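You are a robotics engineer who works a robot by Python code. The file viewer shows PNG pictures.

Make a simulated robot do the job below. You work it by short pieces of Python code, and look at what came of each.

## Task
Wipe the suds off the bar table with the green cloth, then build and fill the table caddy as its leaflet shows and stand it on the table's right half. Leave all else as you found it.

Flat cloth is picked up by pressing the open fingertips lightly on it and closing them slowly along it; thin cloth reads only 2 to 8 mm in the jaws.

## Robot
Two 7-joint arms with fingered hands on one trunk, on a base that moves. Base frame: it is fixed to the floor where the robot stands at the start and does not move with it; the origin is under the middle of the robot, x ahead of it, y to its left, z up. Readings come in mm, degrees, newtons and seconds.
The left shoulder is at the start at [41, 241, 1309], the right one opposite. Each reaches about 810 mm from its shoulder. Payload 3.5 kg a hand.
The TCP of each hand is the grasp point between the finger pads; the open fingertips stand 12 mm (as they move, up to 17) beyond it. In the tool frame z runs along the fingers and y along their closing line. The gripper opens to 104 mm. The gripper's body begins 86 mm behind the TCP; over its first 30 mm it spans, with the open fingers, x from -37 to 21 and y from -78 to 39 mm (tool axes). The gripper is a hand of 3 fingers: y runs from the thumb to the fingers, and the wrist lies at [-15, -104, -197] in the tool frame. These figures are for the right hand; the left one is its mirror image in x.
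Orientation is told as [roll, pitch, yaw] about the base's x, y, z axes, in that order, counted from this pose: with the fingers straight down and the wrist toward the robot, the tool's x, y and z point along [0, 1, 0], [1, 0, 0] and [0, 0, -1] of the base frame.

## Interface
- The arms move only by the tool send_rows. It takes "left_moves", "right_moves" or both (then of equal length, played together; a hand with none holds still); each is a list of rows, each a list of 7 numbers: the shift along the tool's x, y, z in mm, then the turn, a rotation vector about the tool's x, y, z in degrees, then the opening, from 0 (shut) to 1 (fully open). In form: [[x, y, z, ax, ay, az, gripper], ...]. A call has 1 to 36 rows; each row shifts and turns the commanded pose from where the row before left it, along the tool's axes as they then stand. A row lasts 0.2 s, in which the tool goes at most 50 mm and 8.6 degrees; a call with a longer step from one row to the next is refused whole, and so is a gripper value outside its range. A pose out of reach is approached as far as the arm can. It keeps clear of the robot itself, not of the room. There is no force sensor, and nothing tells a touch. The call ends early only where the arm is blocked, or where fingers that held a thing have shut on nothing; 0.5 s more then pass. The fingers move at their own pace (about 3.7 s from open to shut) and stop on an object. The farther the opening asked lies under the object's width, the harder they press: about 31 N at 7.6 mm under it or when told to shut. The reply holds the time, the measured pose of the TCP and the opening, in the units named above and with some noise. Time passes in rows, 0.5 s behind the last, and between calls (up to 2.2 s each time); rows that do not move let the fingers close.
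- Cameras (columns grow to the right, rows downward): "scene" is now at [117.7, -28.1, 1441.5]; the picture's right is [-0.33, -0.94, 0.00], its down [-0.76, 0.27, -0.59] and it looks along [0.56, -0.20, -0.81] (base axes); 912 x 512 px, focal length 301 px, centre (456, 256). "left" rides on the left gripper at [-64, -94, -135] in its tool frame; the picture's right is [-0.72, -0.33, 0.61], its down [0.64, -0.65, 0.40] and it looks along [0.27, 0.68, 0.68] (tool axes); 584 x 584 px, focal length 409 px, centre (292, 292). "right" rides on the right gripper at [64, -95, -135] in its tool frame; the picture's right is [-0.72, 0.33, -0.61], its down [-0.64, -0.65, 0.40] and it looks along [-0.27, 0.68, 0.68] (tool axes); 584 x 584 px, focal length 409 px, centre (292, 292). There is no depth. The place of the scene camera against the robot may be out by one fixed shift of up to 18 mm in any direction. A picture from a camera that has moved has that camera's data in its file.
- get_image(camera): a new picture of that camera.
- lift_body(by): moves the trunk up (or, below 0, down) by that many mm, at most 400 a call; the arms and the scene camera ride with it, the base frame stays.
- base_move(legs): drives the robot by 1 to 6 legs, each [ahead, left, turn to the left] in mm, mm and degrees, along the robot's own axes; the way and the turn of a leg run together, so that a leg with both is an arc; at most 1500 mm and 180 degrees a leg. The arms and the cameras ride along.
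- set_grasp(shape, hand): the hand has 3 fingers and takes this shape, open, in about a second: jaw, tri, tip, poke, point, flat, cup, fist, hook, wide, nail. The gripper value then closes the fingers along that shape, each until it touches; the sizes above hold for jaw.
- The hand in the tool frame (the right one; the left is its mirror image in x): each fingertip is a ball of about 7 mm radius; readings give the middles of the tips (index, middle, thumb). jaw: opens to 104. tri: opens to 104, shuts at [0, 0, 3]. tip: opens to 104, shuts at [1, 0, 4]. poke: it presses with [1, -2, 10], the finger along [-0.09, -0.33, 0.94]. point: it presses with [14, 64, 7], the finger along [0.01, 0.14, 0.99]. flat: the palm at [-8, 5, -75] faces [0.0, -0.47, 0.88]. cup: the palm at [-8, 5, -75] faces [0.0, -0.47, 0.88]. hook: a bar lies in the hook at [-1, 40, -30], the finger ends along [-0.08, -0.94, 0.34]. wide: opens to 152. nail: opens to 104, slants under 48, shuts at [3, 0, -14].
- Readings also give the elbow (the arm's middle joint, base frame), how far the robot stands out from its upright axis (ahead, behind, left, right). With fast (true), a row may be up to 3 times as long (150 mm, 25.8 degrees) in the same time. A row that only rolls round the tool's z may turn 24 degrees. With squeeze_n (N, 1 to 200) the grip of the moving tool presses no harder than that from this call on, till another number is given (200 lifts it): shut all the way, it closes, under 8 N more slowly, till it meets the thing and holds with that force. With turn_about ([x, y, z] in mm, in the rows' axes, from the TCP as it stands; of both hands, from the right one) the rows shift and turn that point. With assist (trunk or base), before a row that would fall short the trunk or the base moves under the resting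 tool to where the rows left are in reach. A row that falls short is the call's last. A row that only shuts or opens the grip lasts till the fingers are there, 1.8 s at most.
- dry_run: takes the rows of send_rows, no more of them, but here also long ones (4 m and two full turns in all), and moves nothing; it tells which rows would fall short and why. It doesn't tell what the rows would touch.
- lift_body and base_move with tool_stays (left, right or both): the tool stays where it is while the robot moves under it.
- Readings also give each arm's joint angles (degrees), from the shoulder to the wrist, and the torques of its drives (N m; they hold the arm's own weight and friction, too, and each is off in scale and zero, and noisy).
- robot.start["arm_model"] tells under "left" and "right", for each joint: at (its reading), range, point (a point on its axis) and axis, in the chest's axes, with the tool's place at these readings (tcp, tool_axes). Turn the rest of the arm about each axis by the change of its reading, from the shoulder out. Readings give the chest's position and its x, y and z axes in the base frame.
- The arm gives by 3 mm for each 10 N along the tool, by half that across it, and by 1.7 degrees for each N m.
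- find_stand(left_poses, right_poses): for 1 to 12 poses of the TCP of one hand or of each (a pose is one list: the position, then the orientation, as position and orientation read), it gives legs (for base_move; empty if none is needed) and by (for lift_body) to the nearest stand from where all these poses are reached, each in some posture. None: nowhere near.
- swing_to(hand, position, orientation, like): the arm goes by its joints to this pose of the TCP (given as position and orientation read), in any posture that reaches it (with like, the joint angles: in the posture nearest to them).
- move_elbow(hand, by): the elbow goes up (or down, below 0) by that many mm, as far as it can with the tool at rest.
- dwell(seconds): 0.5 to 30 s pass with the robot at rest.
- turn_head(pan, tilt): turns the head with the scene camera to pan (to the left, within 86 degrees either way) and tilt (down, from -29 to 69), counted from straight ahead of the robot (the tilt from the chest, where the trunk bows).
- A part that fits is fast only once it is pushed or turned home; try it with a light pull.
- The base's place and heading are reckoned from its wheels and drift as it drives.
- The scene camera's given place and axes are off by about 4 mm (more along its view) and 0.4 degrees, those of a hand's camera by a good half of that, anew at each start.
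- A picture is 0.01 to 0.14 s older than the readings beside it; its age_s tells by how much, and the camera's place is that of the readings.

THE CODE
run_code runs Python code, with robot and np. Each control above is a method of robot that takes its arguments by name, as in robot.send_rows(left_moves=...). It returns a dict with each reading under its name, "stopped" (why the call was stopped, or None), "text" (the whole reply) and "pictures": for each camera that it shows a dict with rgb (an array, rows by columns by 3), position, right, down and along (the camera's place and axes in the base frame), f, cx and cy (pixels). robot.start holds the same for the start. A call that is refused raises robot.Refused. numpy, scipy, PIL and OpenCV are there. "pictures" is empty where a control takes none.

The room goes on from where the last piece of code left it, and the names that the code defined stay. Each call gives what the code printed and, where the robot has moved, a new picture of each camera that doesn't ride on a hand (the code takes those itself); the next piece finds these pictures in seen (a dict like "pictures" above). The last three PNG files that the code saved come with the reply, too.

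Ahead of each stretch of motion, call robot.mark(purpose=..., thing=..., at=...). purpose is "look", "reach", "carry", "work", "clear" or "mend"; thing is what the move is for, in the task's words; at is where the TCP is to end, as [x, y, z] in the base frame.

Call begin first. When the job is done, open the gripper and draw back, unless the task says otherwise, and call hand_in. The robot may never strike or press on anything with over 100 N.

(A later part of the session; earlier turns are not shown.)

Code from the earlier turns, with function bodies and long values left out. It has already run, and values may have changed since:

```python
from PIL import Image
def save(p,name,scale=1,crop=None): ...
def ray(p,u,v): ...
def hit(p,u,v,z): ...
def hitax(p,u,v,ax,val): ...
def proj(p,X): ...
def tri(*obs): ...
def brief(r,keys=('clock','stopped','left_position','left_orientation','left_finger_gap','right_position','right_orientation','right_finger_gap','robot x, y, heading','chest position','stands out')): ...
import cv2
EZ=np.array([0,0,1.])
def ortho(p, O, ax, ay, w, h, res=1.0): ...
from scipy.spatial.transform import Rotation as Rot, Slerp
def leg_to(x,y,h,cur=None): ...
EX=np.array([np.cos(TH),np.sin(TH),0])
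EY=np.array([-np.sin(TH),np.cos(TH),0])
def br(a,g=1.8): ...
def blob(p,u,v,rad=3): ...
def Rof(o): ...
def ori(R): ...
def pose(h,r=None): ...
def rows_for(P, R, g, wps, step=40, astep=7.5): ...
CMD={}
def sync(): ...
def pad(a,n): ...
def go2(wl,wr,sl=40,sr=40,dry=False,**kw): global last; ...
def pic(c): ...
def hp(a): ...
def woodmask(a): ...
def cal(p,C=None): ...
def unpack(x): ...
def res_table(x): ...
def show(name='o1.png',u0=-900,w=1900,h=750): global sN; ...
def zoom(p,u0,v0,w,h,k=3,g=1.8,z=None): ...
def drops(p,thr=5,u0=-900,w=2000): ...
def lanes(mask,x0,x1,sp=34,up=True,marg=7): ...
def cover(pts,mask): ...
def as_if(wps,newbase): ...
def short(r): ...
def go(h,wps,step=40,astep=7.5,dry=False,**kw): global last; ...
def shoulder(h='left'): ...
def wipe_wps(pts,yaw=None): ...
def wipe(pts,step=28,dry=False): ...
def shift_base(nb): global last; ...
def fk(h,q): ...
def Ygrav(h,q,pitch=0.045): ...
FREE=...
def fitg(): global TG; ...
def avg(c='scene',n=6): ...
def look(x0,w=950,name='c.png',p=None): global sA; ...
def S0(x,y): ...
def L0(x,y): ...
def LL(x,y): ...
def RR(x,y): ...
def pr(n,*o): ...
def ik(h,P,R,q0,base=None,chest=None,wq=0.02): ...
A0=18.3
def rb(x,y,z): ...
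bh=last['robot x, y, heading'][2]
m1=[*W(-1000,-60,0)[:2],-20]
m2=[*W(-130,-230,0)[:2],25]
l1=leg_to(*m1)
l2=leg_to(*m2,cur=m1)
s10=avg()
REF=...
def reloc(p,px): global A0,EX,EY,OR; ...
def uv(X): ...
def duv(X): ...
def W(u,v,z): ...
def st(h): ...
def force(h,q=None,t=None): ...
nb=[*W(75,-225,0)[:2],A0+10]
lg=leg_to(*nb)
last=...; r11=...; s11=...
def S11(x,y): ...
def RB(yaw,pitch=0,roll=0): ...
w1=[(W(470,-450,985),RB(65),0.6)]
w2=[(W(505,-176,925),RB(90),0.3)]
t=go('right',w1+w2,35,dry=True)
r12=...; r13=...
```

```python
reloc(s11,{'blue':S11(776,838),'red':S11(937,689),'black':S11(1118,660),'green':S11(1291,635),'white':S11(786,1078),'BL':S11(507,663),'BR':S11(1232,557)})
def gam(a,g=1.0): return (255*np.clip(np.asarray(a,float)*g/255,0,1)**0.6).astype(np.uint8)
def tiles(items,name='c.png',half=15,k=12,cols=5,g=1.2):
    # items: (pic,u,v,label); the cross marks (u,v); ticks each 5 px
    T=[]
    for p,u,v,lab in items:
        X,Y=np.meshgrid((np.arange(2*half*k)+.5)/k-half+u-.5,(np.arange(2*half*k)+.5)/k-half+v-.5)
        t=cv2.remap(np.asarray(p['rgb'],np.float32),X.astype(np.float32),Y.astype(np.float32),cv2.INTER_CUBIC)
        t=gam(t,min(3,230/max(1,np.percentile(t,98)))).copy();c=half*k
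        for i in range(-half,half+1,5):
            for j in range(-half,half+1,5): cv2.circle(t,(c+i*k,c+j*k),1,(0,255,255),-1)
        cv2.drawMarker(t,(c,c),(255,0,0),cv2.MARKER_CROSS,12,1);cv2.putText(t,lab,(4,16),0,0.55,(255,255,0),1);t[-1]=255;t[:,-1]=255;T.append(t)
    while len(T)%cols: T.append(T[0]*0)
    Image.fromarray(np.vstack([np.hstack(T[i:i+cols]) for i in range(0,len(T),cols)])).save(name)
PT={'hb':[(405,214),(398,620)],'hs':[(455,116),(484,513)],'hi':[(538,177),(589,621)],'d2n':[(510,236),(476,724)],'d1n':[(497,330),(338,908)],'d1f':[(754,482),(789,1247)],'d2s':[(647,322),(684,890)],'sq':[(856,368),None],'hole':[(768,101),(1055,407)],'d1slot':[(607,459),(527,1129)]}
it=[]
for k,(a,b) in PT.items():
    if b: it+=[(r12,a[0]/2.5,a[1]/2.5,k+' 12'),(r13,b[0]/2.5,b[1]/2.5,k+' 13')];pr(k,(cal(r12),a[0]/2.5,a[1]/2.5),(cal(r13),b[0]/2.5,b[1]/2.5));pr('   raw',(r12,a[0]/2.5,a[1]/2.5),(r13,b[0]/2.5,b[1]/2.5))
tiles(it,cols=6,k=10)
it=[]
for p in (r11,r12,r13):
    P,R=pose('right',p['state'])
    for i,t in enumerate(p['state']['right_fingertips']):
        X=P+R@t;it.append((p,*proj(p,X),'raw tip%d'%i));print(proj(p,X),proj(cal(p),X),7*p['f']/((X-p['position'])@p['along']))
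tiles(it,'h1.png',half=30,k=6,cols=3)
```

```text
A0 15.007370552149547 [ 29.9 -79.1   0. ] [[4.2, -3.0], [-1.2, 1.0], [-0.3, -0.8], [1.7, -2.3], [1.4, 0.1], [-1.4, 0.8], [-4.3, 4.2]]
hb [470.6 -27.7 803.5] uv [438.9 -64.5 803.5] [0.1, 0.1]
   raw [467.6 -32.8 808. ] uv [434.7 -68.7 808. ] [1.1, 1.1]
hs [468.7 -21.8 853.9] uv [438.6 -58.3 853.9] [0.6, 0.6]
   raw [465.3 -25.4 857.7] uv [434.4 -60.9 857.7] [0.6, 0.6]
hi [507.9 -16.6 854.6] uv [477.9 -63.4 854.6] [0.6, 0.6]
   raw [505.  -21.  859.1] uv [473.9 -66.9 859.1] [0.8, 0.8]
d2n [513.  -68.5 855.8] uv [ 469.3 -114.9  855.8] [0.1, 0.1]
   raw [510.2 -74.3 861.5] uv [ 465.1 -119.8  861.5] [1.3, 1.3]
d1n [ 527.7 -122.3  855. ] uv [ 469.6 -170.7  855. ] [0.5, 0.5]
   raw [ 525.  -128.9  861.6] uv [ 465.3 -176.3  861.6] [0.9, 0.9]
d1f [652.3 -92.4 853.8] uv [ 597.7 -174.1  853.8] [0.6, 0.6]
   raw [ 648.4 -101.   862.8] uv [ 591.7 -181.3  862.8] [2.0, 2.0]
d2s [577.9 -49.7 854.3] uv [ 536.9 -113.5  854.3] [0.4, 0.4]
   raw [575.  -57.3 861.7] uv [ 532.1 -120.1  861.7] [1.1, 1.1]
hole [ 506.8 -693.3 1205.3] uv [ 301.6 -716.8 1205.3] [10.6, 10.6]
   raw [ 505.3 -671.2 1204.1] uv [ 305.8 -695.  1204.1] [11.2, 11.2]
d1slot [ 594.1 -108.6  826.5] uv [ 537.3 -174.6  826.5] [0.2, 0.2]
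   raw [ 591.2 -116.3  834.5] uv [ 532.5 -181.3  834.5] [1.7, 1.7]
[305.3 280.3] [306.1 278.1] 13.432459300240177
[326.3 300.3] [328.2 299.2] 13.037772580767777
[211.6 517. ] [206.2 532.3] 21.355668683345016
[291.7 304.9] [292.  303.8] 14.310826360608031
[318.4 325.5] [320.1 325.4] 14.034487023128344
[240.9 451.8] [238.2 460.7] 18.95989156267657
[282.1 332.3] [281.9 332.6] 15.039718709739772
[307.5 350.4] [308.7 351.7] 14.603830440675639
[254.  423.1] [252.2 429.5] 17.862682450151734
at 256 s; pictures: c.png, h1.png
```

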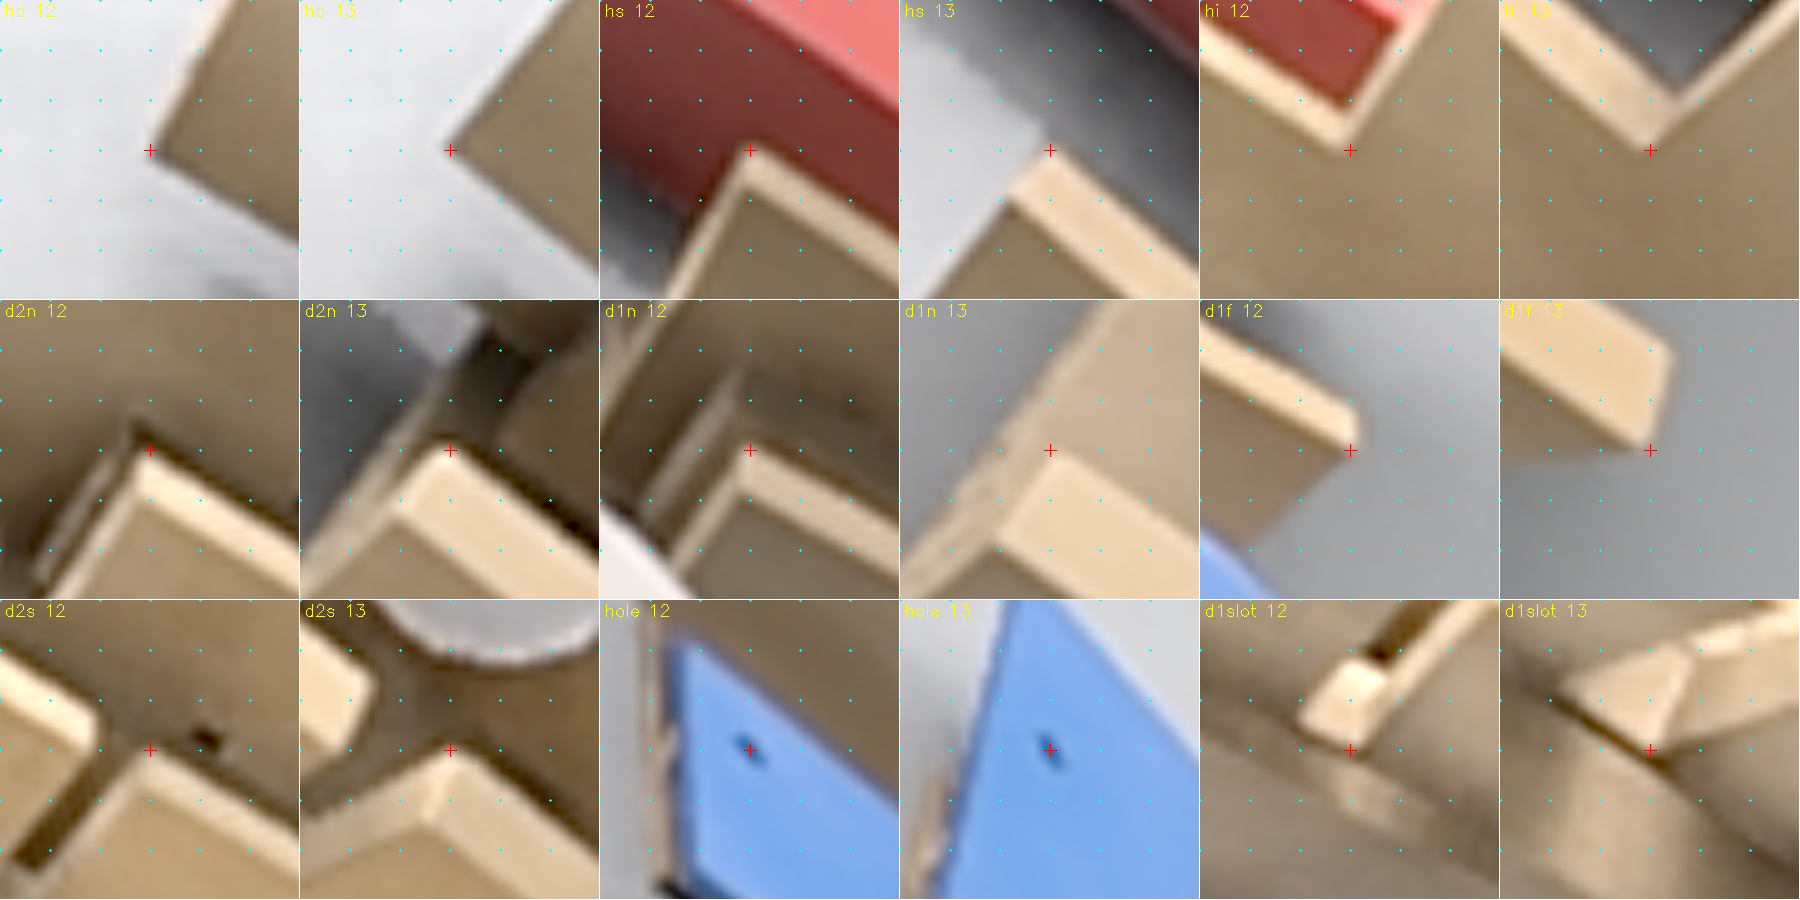

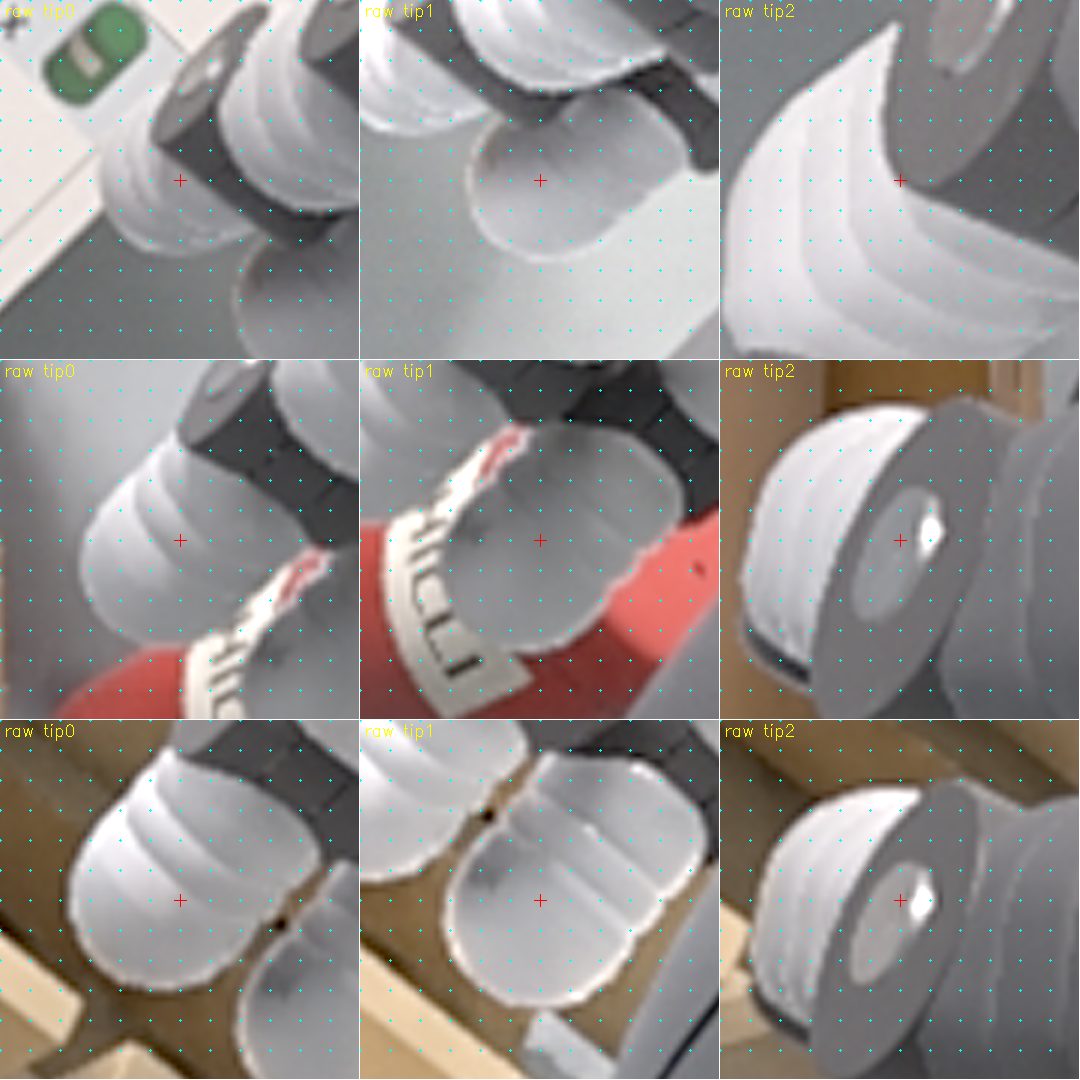

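```python
def top(p,u1,v1,w,h,z,k=6,g=1.5,grid=10):
    im=gam(ortho(cal(p),W(u1,v1,z)-(EX+EY)*0.5/k,-EY,-EX,w,h,1/k),g).copy()
    for v in range(int(np.floor(v1/grid))*grid,int(v1-w),-grid):
        cv2.line(im,(int((v1-v)*k),0),(int((v1-v)*k),8),(0,255,255),1)
        if v%(2*grid)==0: cv2.putText(im,str(v),(int((v1-v)*k)-22,24),0,0.45,(0,255,255),1)
    for u in range(int(np.floor(u1/grid))*grid,int(u1-h),-grid):
        cv2.line(im,(0,int((u1-u)*k)),(8,int((u1-u)*k)),(0,255,255),1);cv2.putText(im,str(u),(10,int((u1-u)*k)+4),0,0.45,(0,255,255),1)
    return im
def ortho(p,O,ax,ay,w,h,res=1.0):
    X,Y=np.meshgrid(np.arange(0,w,res),np.arange(0,h,res))
    q=(proj(p,np.array(O)+X[...,None]*ax+Y[...,None]*ay)-0.5).astype(np.float32)
    return cv2.remap(np.asarray(p['rgb'],np.float32),q[...,0],q[...,1],cv2.INTER_CUBIC)
pr('FL',(cal(r12),249/2.5,650/2.5),(cal(s11),*S11(1016,1120)));pr('BL',(cal(r12),654/2.5,760/2.5),(cal(s11),*S11(938,849)));pr('BR',(cal(r12),670/2.5,1423/2.5),(cal(s11),*S11(1325,770)),(cal(r11),50/1.5,798/1.5))
Image.fromarray(top(r12,575,-315,230,175,851,8)).save('c.png')
```

```text
FL [ 520.1 -293.1  843.7] uv [ 418.  -333.7  843.7] [0.4, 0.4]
BL [ 645.9 -252.9  847.1] uv [ 550.  -327.4  847.1] [1.5, 1.5]
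BR [ 708.7 -437.9  845. ] uv [ 562.7 -522.4  845. ] [1.5, 3.6, 2.7]
at 256 s; pictures: c.png
```

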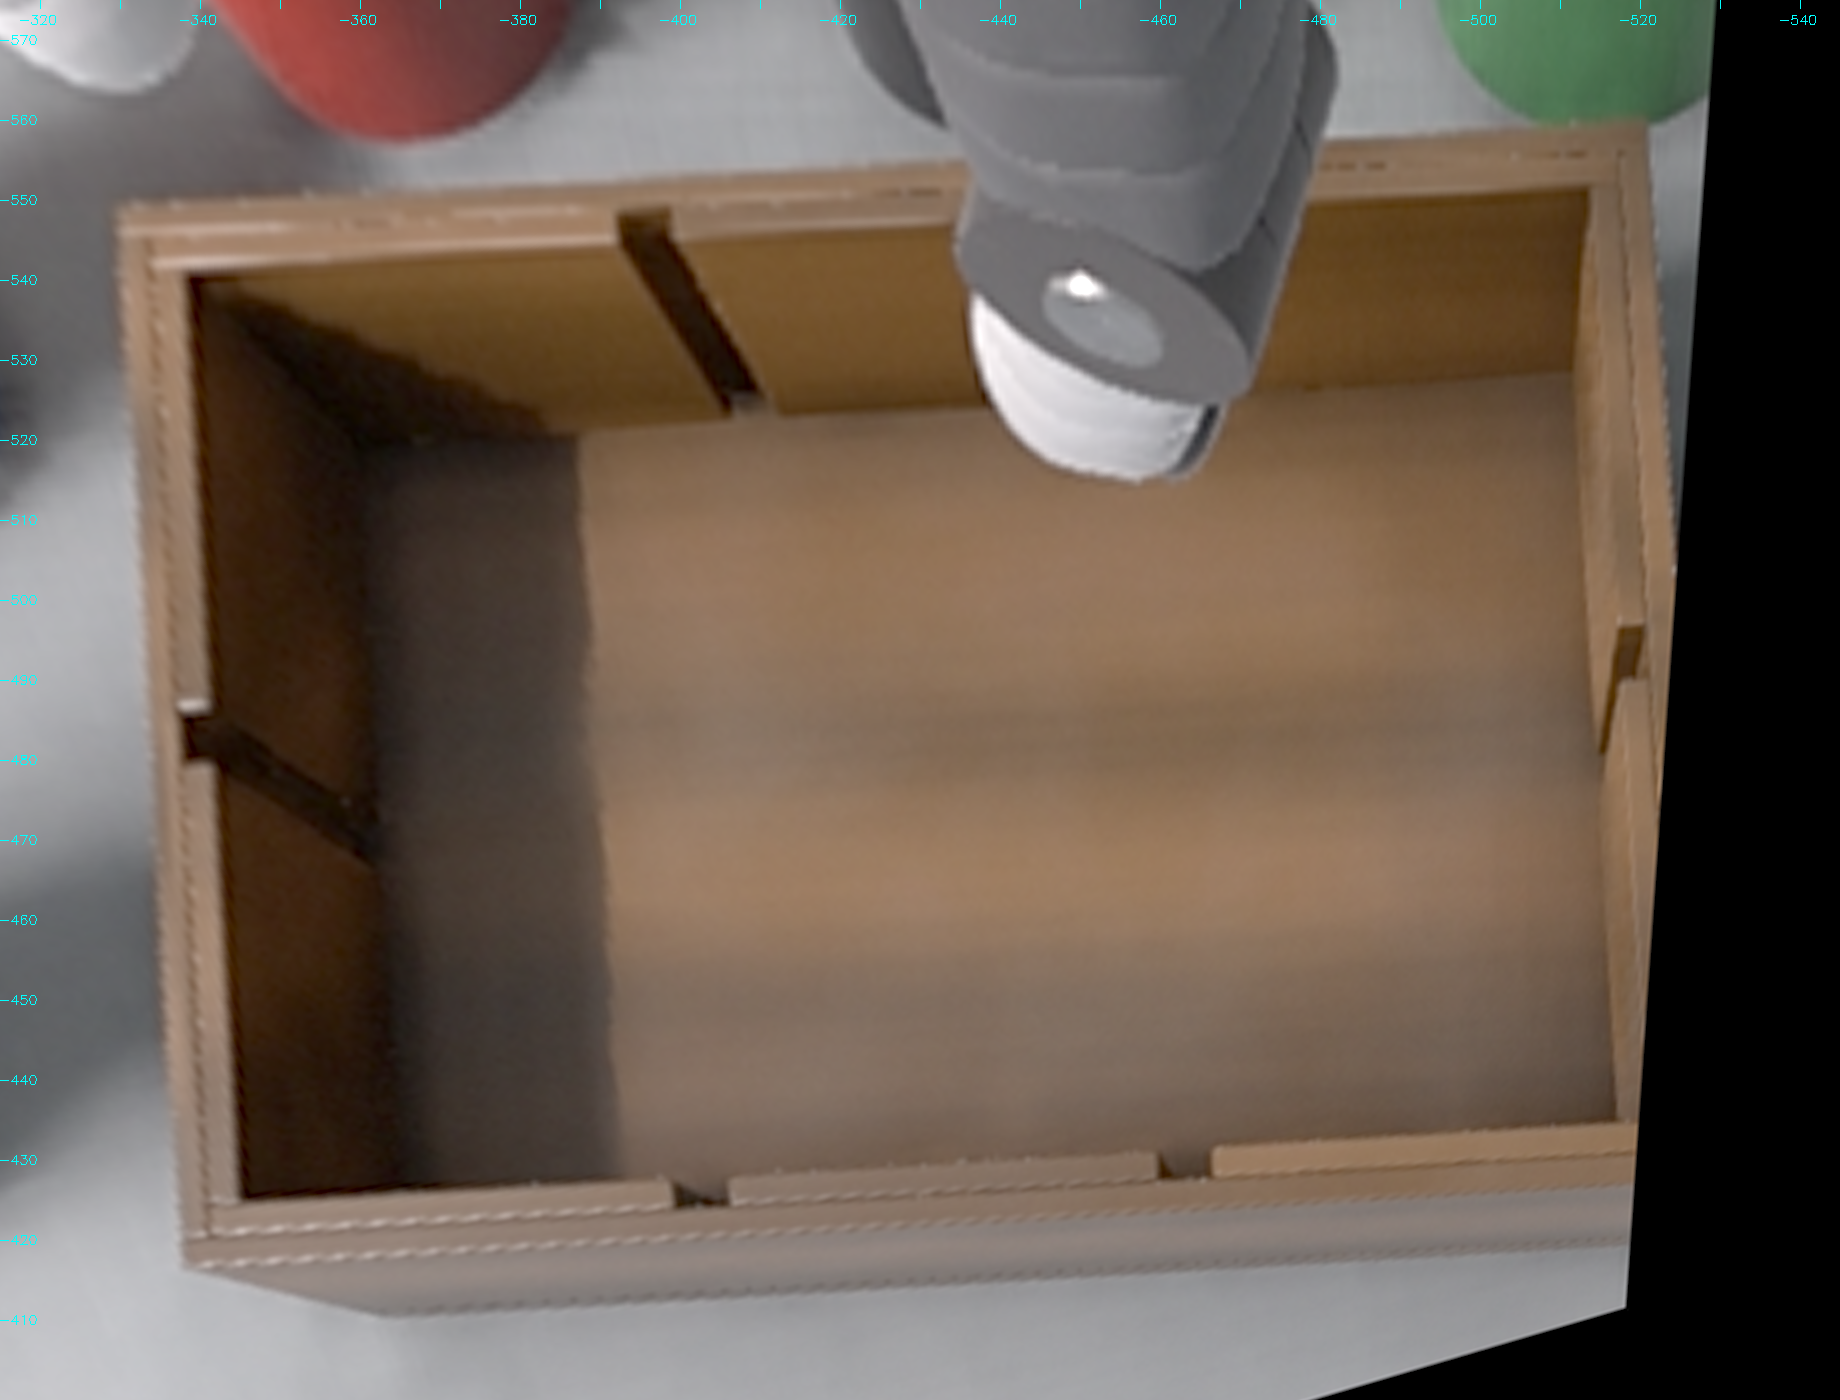

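```python
fitg()
Rg=RB(91.2);Pg=W(512,-172.8,845)
go('right',[(Pg+EZ*25,Rg,0.25,22),(Pg,Rg,0.25,9)]);st('right')
r14=avg('right',3);save({'rgb':gam(r14['rgb'])},'h1.png',2)
```

```text
right t 257.3 uv [ 512.4 -172.   845.5] ori [-0.1  0.  91.2] err [0.4 0.8 0.5] [ 0.  -0.1 -0. ] gap 25.4 F [-0.6 -1.6  3.8] elbow [ 325.6 -461.4 1090.1] 
   q [32.8, 10.4, -45.0, 68.4, 57.6, -61.2, -55.1] tau [9.35, -1.1, 2.41, 3.46, 0.5, 0.42, 0.02] tips [[6.0, 19.8, 4.6], [-11.3, 20.0, 4.2], [0.3, -20.8, 3.6]]
at 257 s; pictures: scene, h1.png
```

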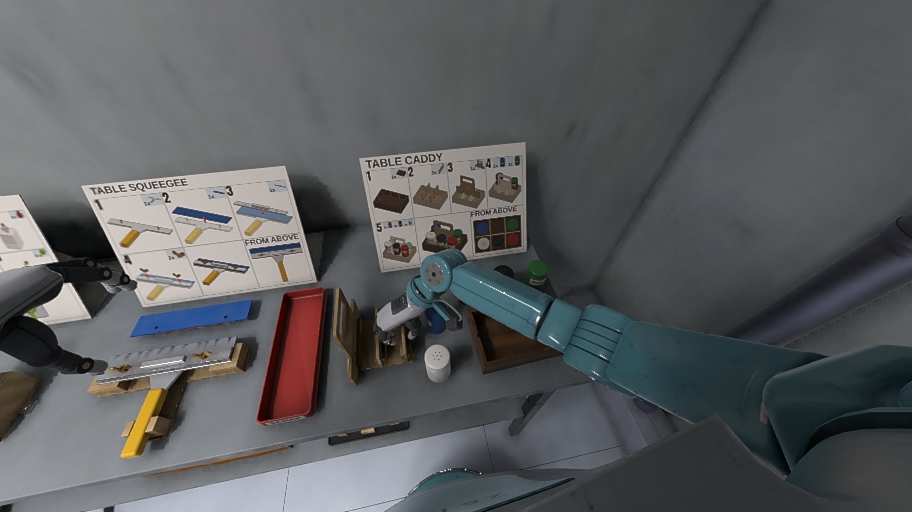

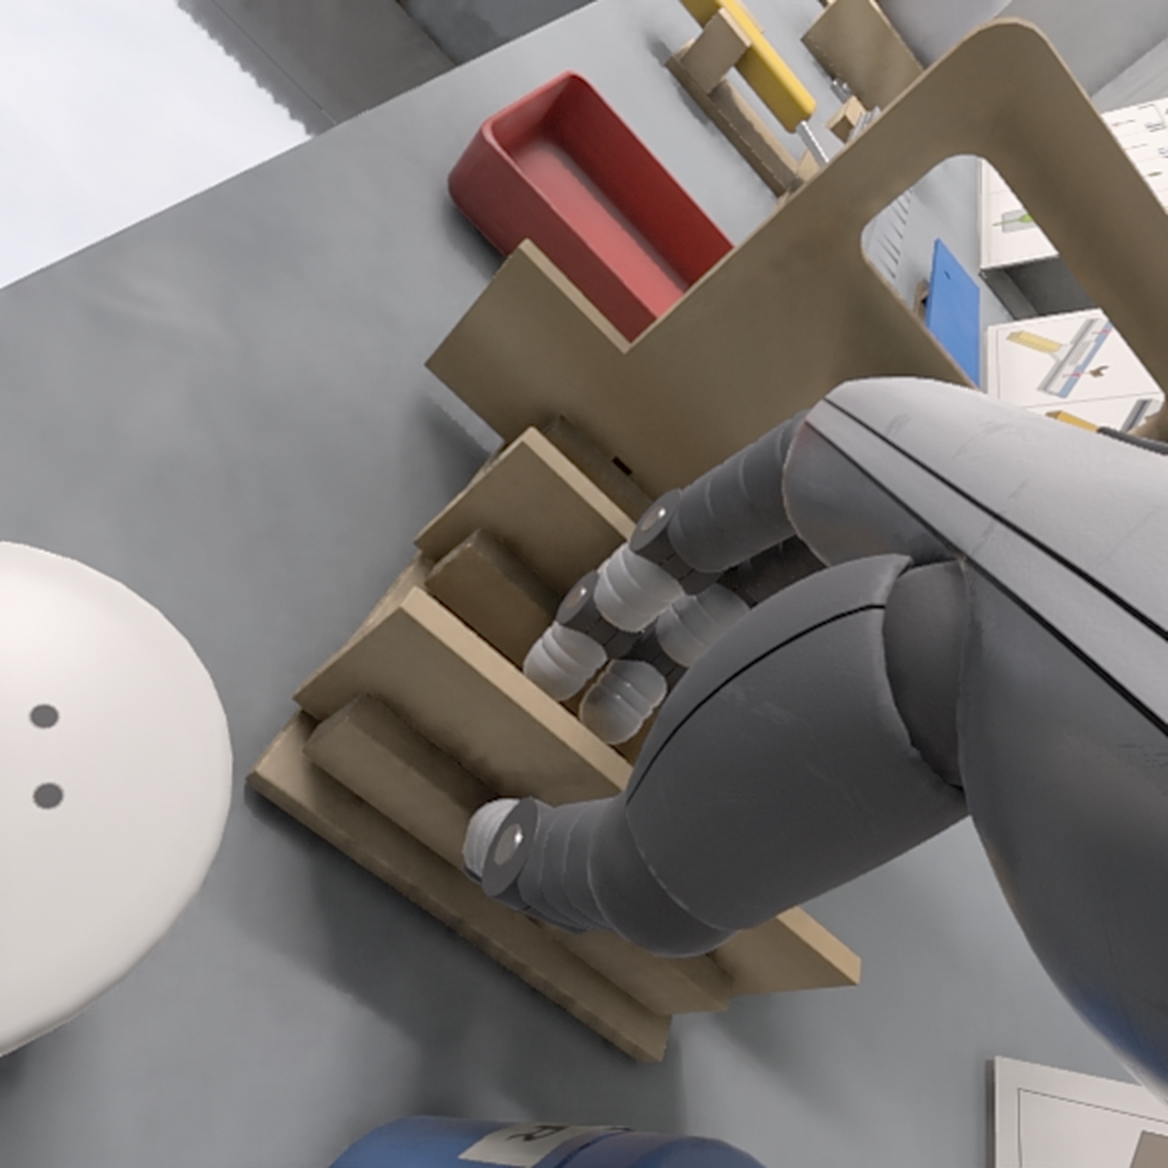

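```python
# name: positions in r12, r13, r14 (px)
PT={'hb':[(162.0,86.0),(159.0,248.0),(212.3,182.3)],
'hsL':[(182,45.8),(193.6,204.9),(263.2,119.3)],
'hsR':[(181.9,50.6),(189.7,210.2),(260.5,123.5)],
'hi':[(214.8,71),(235.5,248.6),(313,177)],
'd2nL':[(203.6,94.0),(190.4,289.3),(265.7,212.8)],
'd2nR':[(203.2,99.3),(184.9,295.7),(261.5,219)],
'd1nL':[(198.6,131.4),(135.3,363.1),(207.5,293)],
'd1nR':[(197.8,137.5),(129.8,372.4),(200.5,302)],
'd1nB':[None,(98.8,396.8),(146,348.7)],
'd1fR':[(302.5,193.1),(315.5,499.1),(429,492.5)],
'd1fL':[(302.2,188.3),(317.9,488.8),(430.2,479.7)],
'rackN':[None,(81.6,428.4),(123.8,386.8)],
'rackF':[None,(251,528.4),(331,531.2)],
'hole':[None,(421.9,162.9),(474,137.5)],
'd2nB':[None,(151.8,326.8),(207.2,271.7)]}
V=[r12,r13,r14];it=[]
for k,a in PT.items():
    it+=[(p,*q,k+' %d'%(12+i)) for i,(p,q) in enumerate(zip(V,a)) if q]
    pr(k,*[(cal(p),*q) for p,q in zip(V,a) if q])
tiles(it,cols=9,half=10,k=10)
```

```text
hb [470.5 -27.8 802.8] uv [438.8 -64.6 802.8] [0.4, 0.5, 0.6]
hsL [468.4 -22.  854.2] uv [438.3 -58.4 854.2] [0.6, 0.5, 0.6]
hsR [470.8 -28.1 854.3] uv [439.  -64.9 854.3] [1.1, 0.8, 0.4]
hi [507.7 -15.7 853.4] uv [477.9 -62.5 853.4] [0.5, 0.4, 0.1]
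d2nL [512.6 -67.9 854.7] uv [ 469.1 -114.2  854.7] [0.6, 0.3, 0.9]
d2nR [514.3 -72.9 853.7] uv [ 469.5 -119.5  853.7] [0.7, 0.5, 0.3]
d1nL [ 527.6 -122.7  855.2] uv [ 469.4 -171.   855.2] [0.4, 0.6, 0.8]
d1nR [ 529.4 -126.1  852. ] uv [ 470.3 -174.8  852. ] [0.8, 0.4, 0.4]
d1nB [ 529.  -123.9  794.4] uv [ 470.4 -172.6  794.4] [0.0, 0.0]
d1fR [652.7 -93.2 854.1] uv [ 597.9 -174.9  854.1] [0.3, 0.6, 0.8]
d1fL [650.  -88.6 855.5] uv [ 596.5 -169.8  855.5] [0.5, 0.7, 1.2]
rackN [ 536.9 -140.5  789.8] uv [ 473.8 -190.6  789.8] [0.2, 0.2]
rackF [ 658. -107.  795.] uv [ 599.4 -189.6  795. ] [0.7, 0.7]
hole [556.2 488.2 816.9] uv [655.2 411.6 816.9] [0.7, 0.7]
d2nB [513.9 -69.1 796.4] uv [ 470.1 -115.7  796.4] [0.1, 0.1]
at 257 s; pictures: c.png
```

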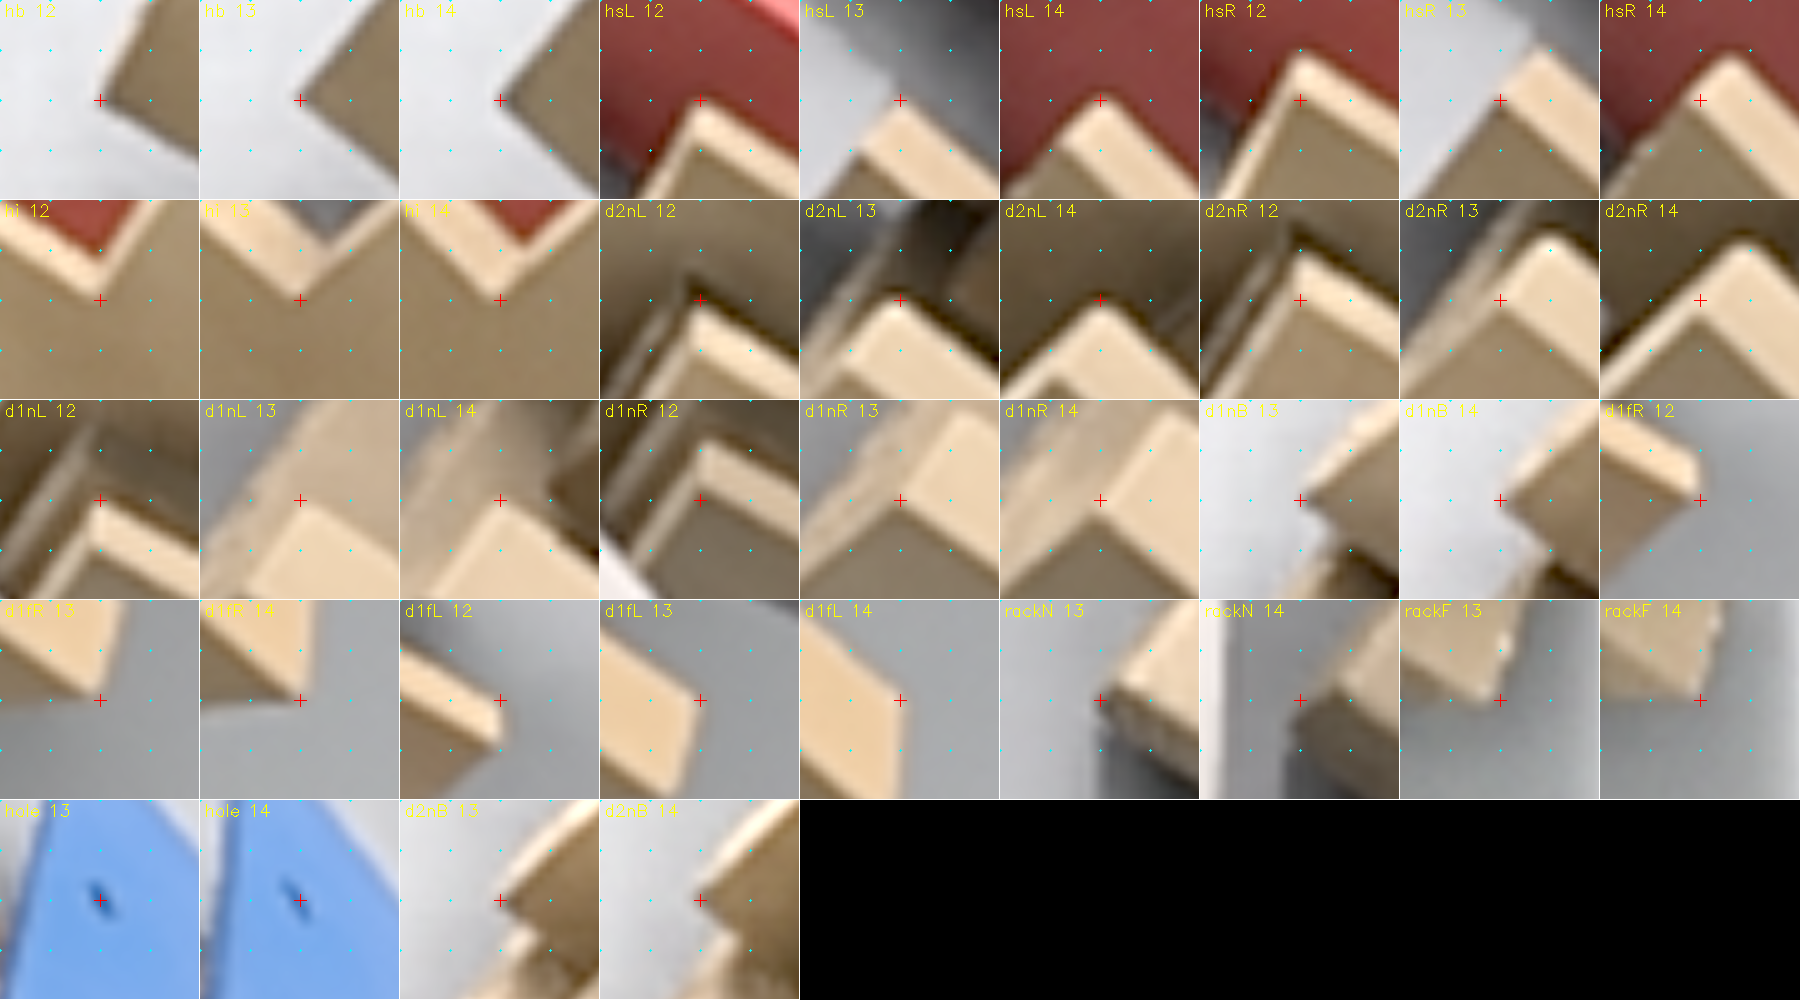

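```python
PT['hsR'][2]=(259.8,124.0);PT['hi'][0]=(214.5,70.5);PT['hi'][2]=(312.6,177.1);PT['d2nR']=[(203.1,98.8),(184.9,296.6),(261.3,220.3)];PT['d1nR']=[(197.9,136.4),(129.9,372.6),(200.3,303.3)];PT['d1fR'][1]=(315.8,499.2);PT['d1fR'][2]=(429.8,492.7);PT['d1fL'][2]=(430.8,479.6);PT['hole'][2]=(473.6,137.4);del PT['rackN']
go('right',[(Pg,Rg,0.14),(Pg,Rg,0),(Pg,Rg,0)],squeeze_n=22);st('right');r15=avg('right',3)
robot.mark(purpose='carry',thing='first cross divider',at=list(W(466,-459,838)))
if 2<last['right_finger_gap']<10:
    go('right',[(Pg+EZ*30,Rg,0,8),(Pg+EZ*95,Rg,0,22)]);st('right')
r16=avg('right',3)
Image.fromarray(gam(np.hstack([r15['rgb'],r16['rgb']]))).resize((1868,934),Image.LANCZOS).save('h1.png')
```

```text
right t 259.2 uv [ 512.1 -172.4  845.1] ori [ 0.   0.  91.2] err [0.1 0.4 0.1] [ 0.  0. -0.] gap 2.8 F [-0.5 -1.6  2.5] elbow [ 325.6 -461.4 1090.1] 
   q [32.7, 10.4, -45.0, 68.4, 57.6, -61.2, -55.1] tau [9.99, -1.55, 2.63, 3.65, 0.63, 0.47, 0.1] tips [[1.4, 3.7, 2.8], [-11.3, 4.3, 3.4], [-0.2, -11.2, 1.4]]
right t 261.2 uv [ 513.3 -170.6  939.4] ori [ 0.1  0.  91.1] err [ 1.3  2.2 -0.6] [-0.   0.1 -0.1] gap 1.7 F [-0.  -0.5  2.4] elbow [ 340.1 -482.5 1103.8] 
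   q [36.2, 14.5, -43.5, 85.8, 56.9, -73.2, -41.5] tau [9.61, -0.67, 3.36, 3.9, 0.43, 0.35, 0.11] tips [[4.6, 3.9, 2.8], [-10.9, 4.3, 2.8], [-0.2, -11.2, 1.4]]
at 261 s; pictures: scene, h1.png
```

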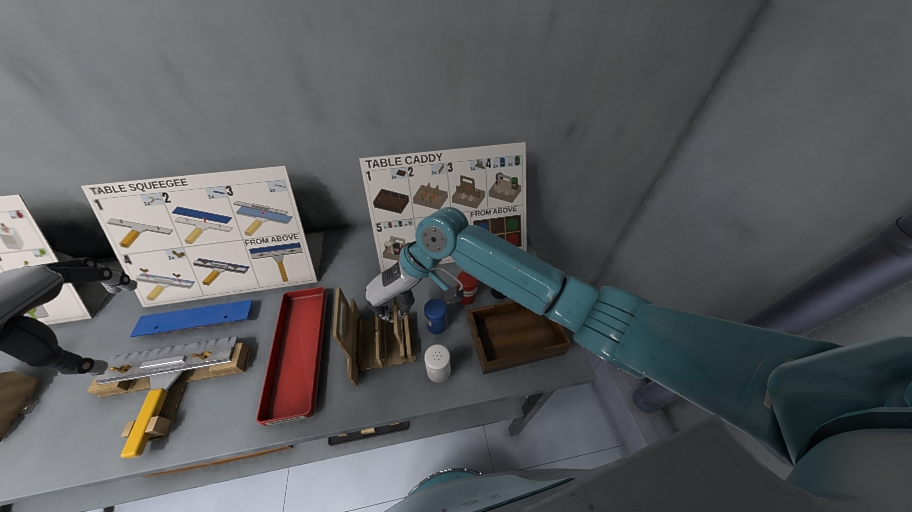

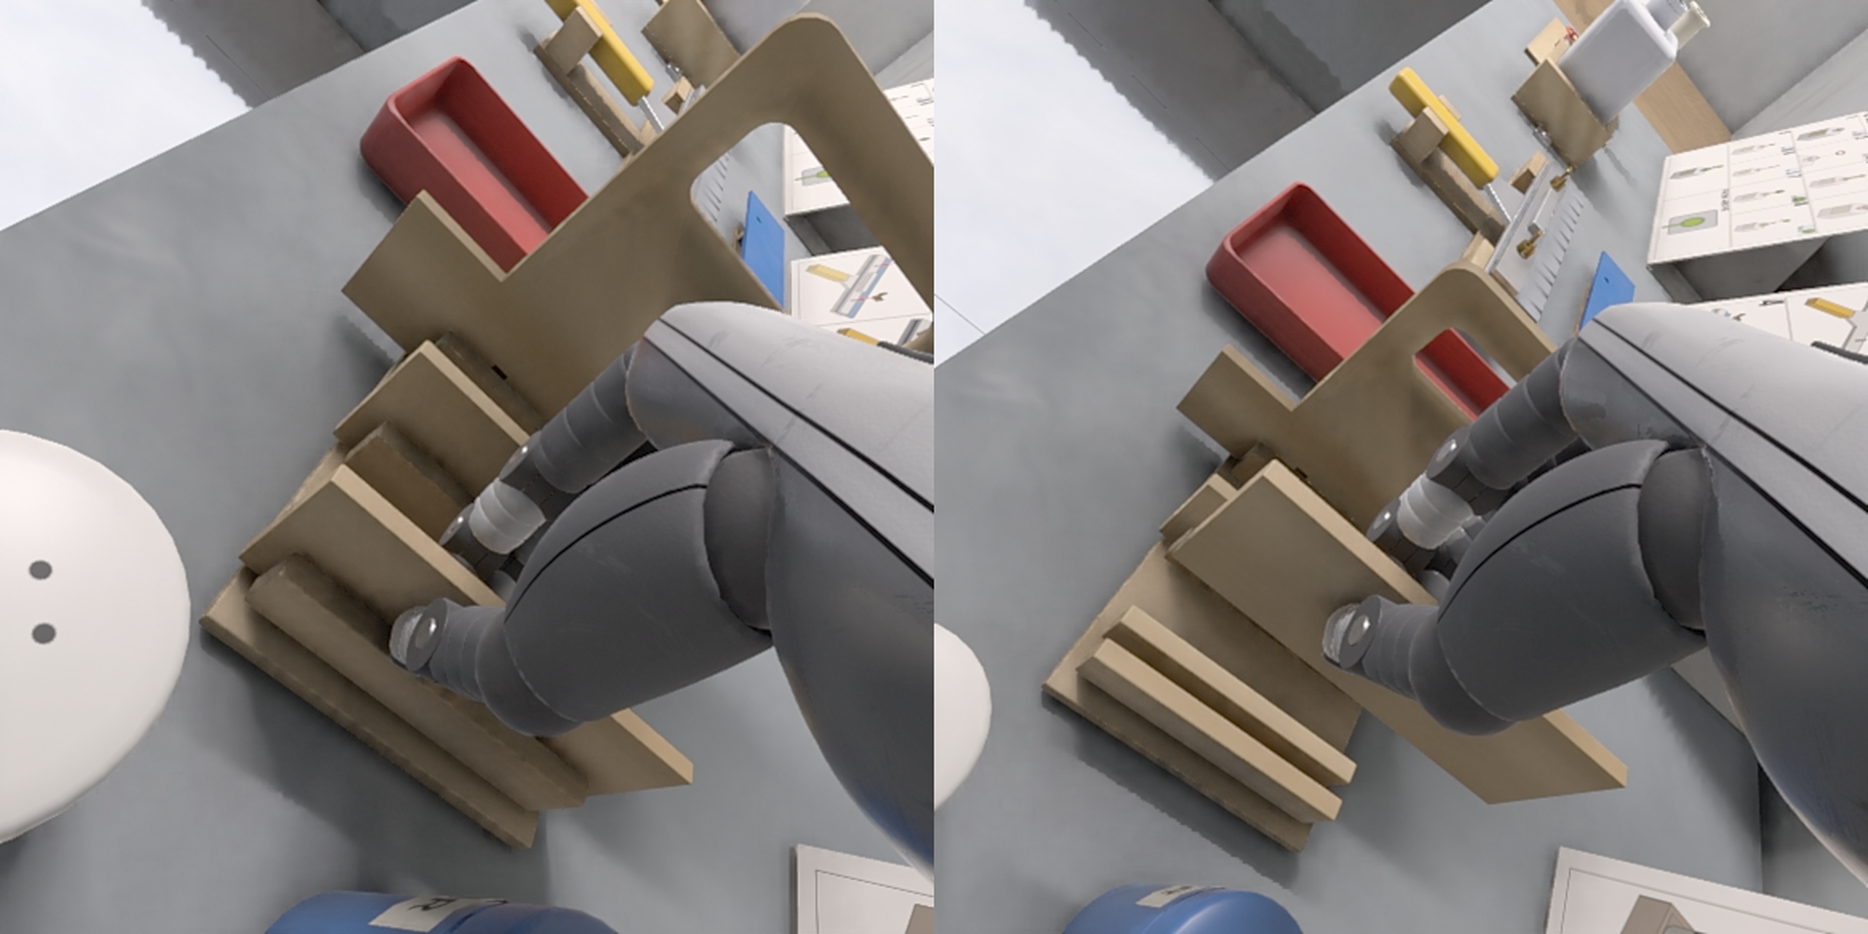

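```python
robot.mark(purpose='carry',thing='first cross divider',at=list(W(466,-394,838)))
R1=RB(93)
go('right',[(W(498,-240,948),RB(92),0,25),(W(480,-320,942),R1,0,28),(W(466,-393,908),R1,0,20)]);st('right')
r17=avg('right',4);s17=avg('scene',4);save({'rgb':gam(r17['rgb'],1.2)},'h1.png',3)
```

```text
STOPPED 0 stopped in row 11 (right hand): the held thing left the tool; the commanded pose is now the measured one []
right t 263.8 uv [ 466.8 -393.2  906.2] ori [ 0.1  0.1 93.1] err [0. 0. 0.] [0. 0. 0.] gap 1.6 F [-0.3 -0.5  1.1] elbow [ 257.5 -650.8 1132.2] 
   q [14.0, 46.0, -28.5, 101.7, 77.6, -69.1, -62.0] tau [6.23, 5.88, 4.41, 2.91, 0.65, 0.31, 0.05] tips [[6.6, 3.1, 4.0], [-11.2, 1.9, 2.7], [-0.4, -8.7, 0.5]]
at 264 s; pictures: scene, h1.png
```

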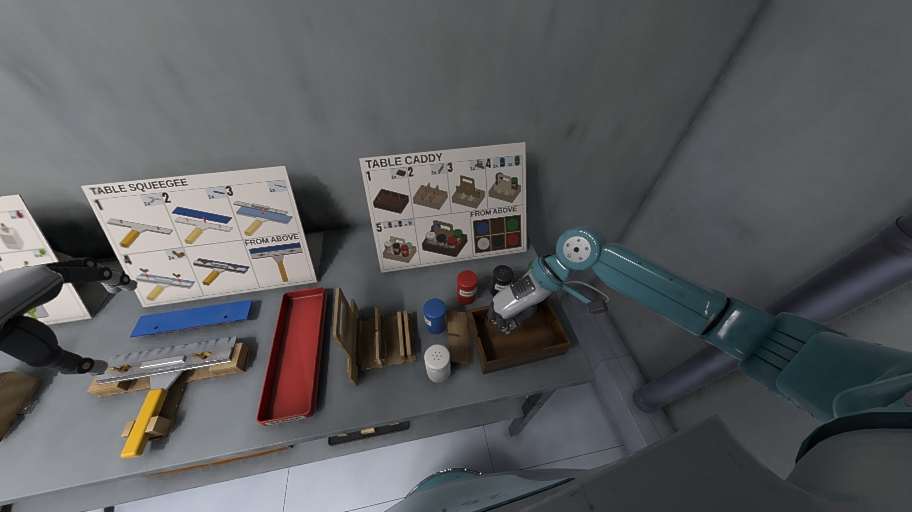

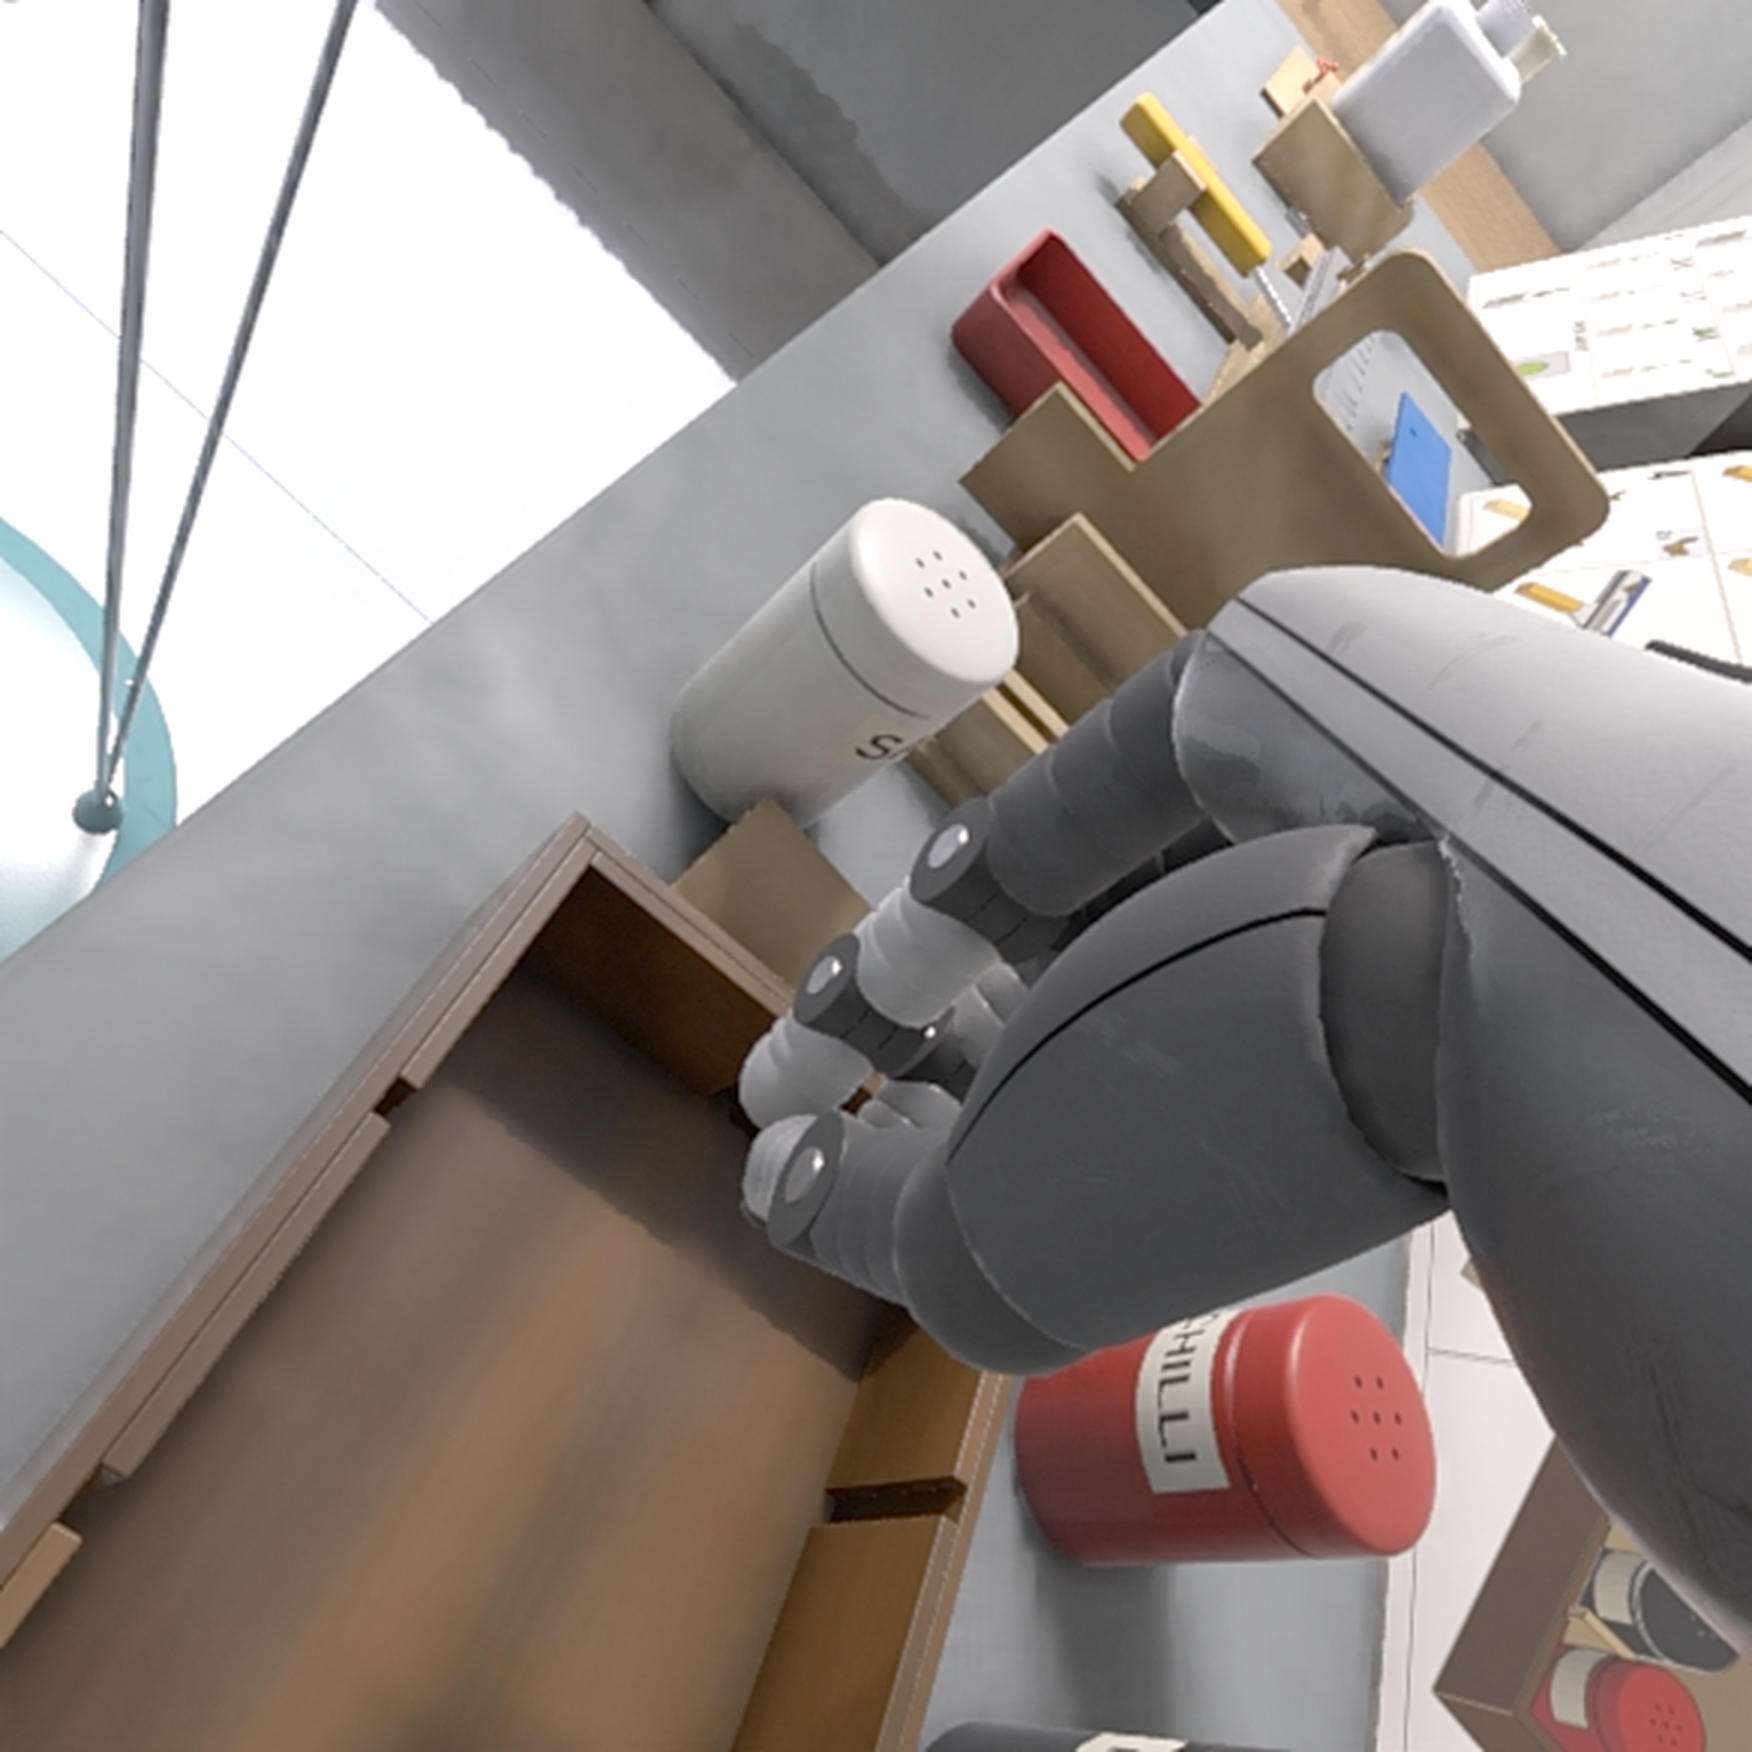

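```python
a=Image.fromarray(gam(s11['rgb'],1.2)).crop((400,280,520,400)).resize((900,900),Image.LANCZOS);b=Image.fromarray(gam(s17['rgb'],1.2)).crop((400,280,520,400)).resize((900,900),Image.LANCZOS)
Image.fromarray(np.hstack([a,b])).save('c.png')
print(last['text'])
Image.fromarray(gam(np.hstack([r15['rgb'][260:520,130:450],r16['rgb'][260:520,130:450]]),1.3)).resize((1920,780),Image.LANCZOS).save('h1.png')
```

```text
clock: 263.8
left_position: [423.8, 172.4, 1140.1]
left_orientation: [0.0, -14.9, 14.6]
left_finger_gap: 82.0
left_shape: jaw
left_fingertips: [[-5.4, 47.2, 4.3], [11.3, 47.6, 4.2], [1.5, -50.0, 3.0]]
left_joint angles: [7.2, 64.9, -2.1, 138.1, 44.1, -67.9, 37.5]
left_joint torques: [6.26, 7.19, 5.62, 1.78, -0.41, 0.59, 0.04]
left_elbow: [22.2, 221.8, 1217.6]
right_position: [582.6, -338.0, 906.2]
right_orientation: [0.1, 0.1, 108.1]
right_finger_gap: 1.6
right_shape: jaw
right_fingertips: [[6.6, 3.1, 4.0], [-11.2, 1.9, 2.7], [-0.4, -8.7, 0.5]]
right_joint angles: [14.0, 46.0, -28.5, 101.7, 77.6, -69.1, -62.0]
right_joint torques: [6.23, 5.88, 4.41, 2.91, 0.65, 0.31, 0.05]
right_elbow: [447.2, -641.0, 1132.2]
right joints allow a turn about the tool's z of: [120.0, -160.0]
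trunk travel left (down, up): [-436.0, 318.0]
robot x, y, heading: [166.2, -274.6, 24.7]
stands out: [487.0, 240.0, 590.0, 526.0]
chest position: [178.8, -268.3, 1341.9]
chest axes: [[0.9094, 0.4136, -0.0446], [-0.414, 0.9103, 0.0002], [0.0407, 0.0183, 0.999]]
head pan, tilt: [-19.9, 50.0]
stopped in row 11 (right hand): the held thing left the tool; the commanded pose is now the measured one
at 264 s; pictures: c.png, h1.png
```

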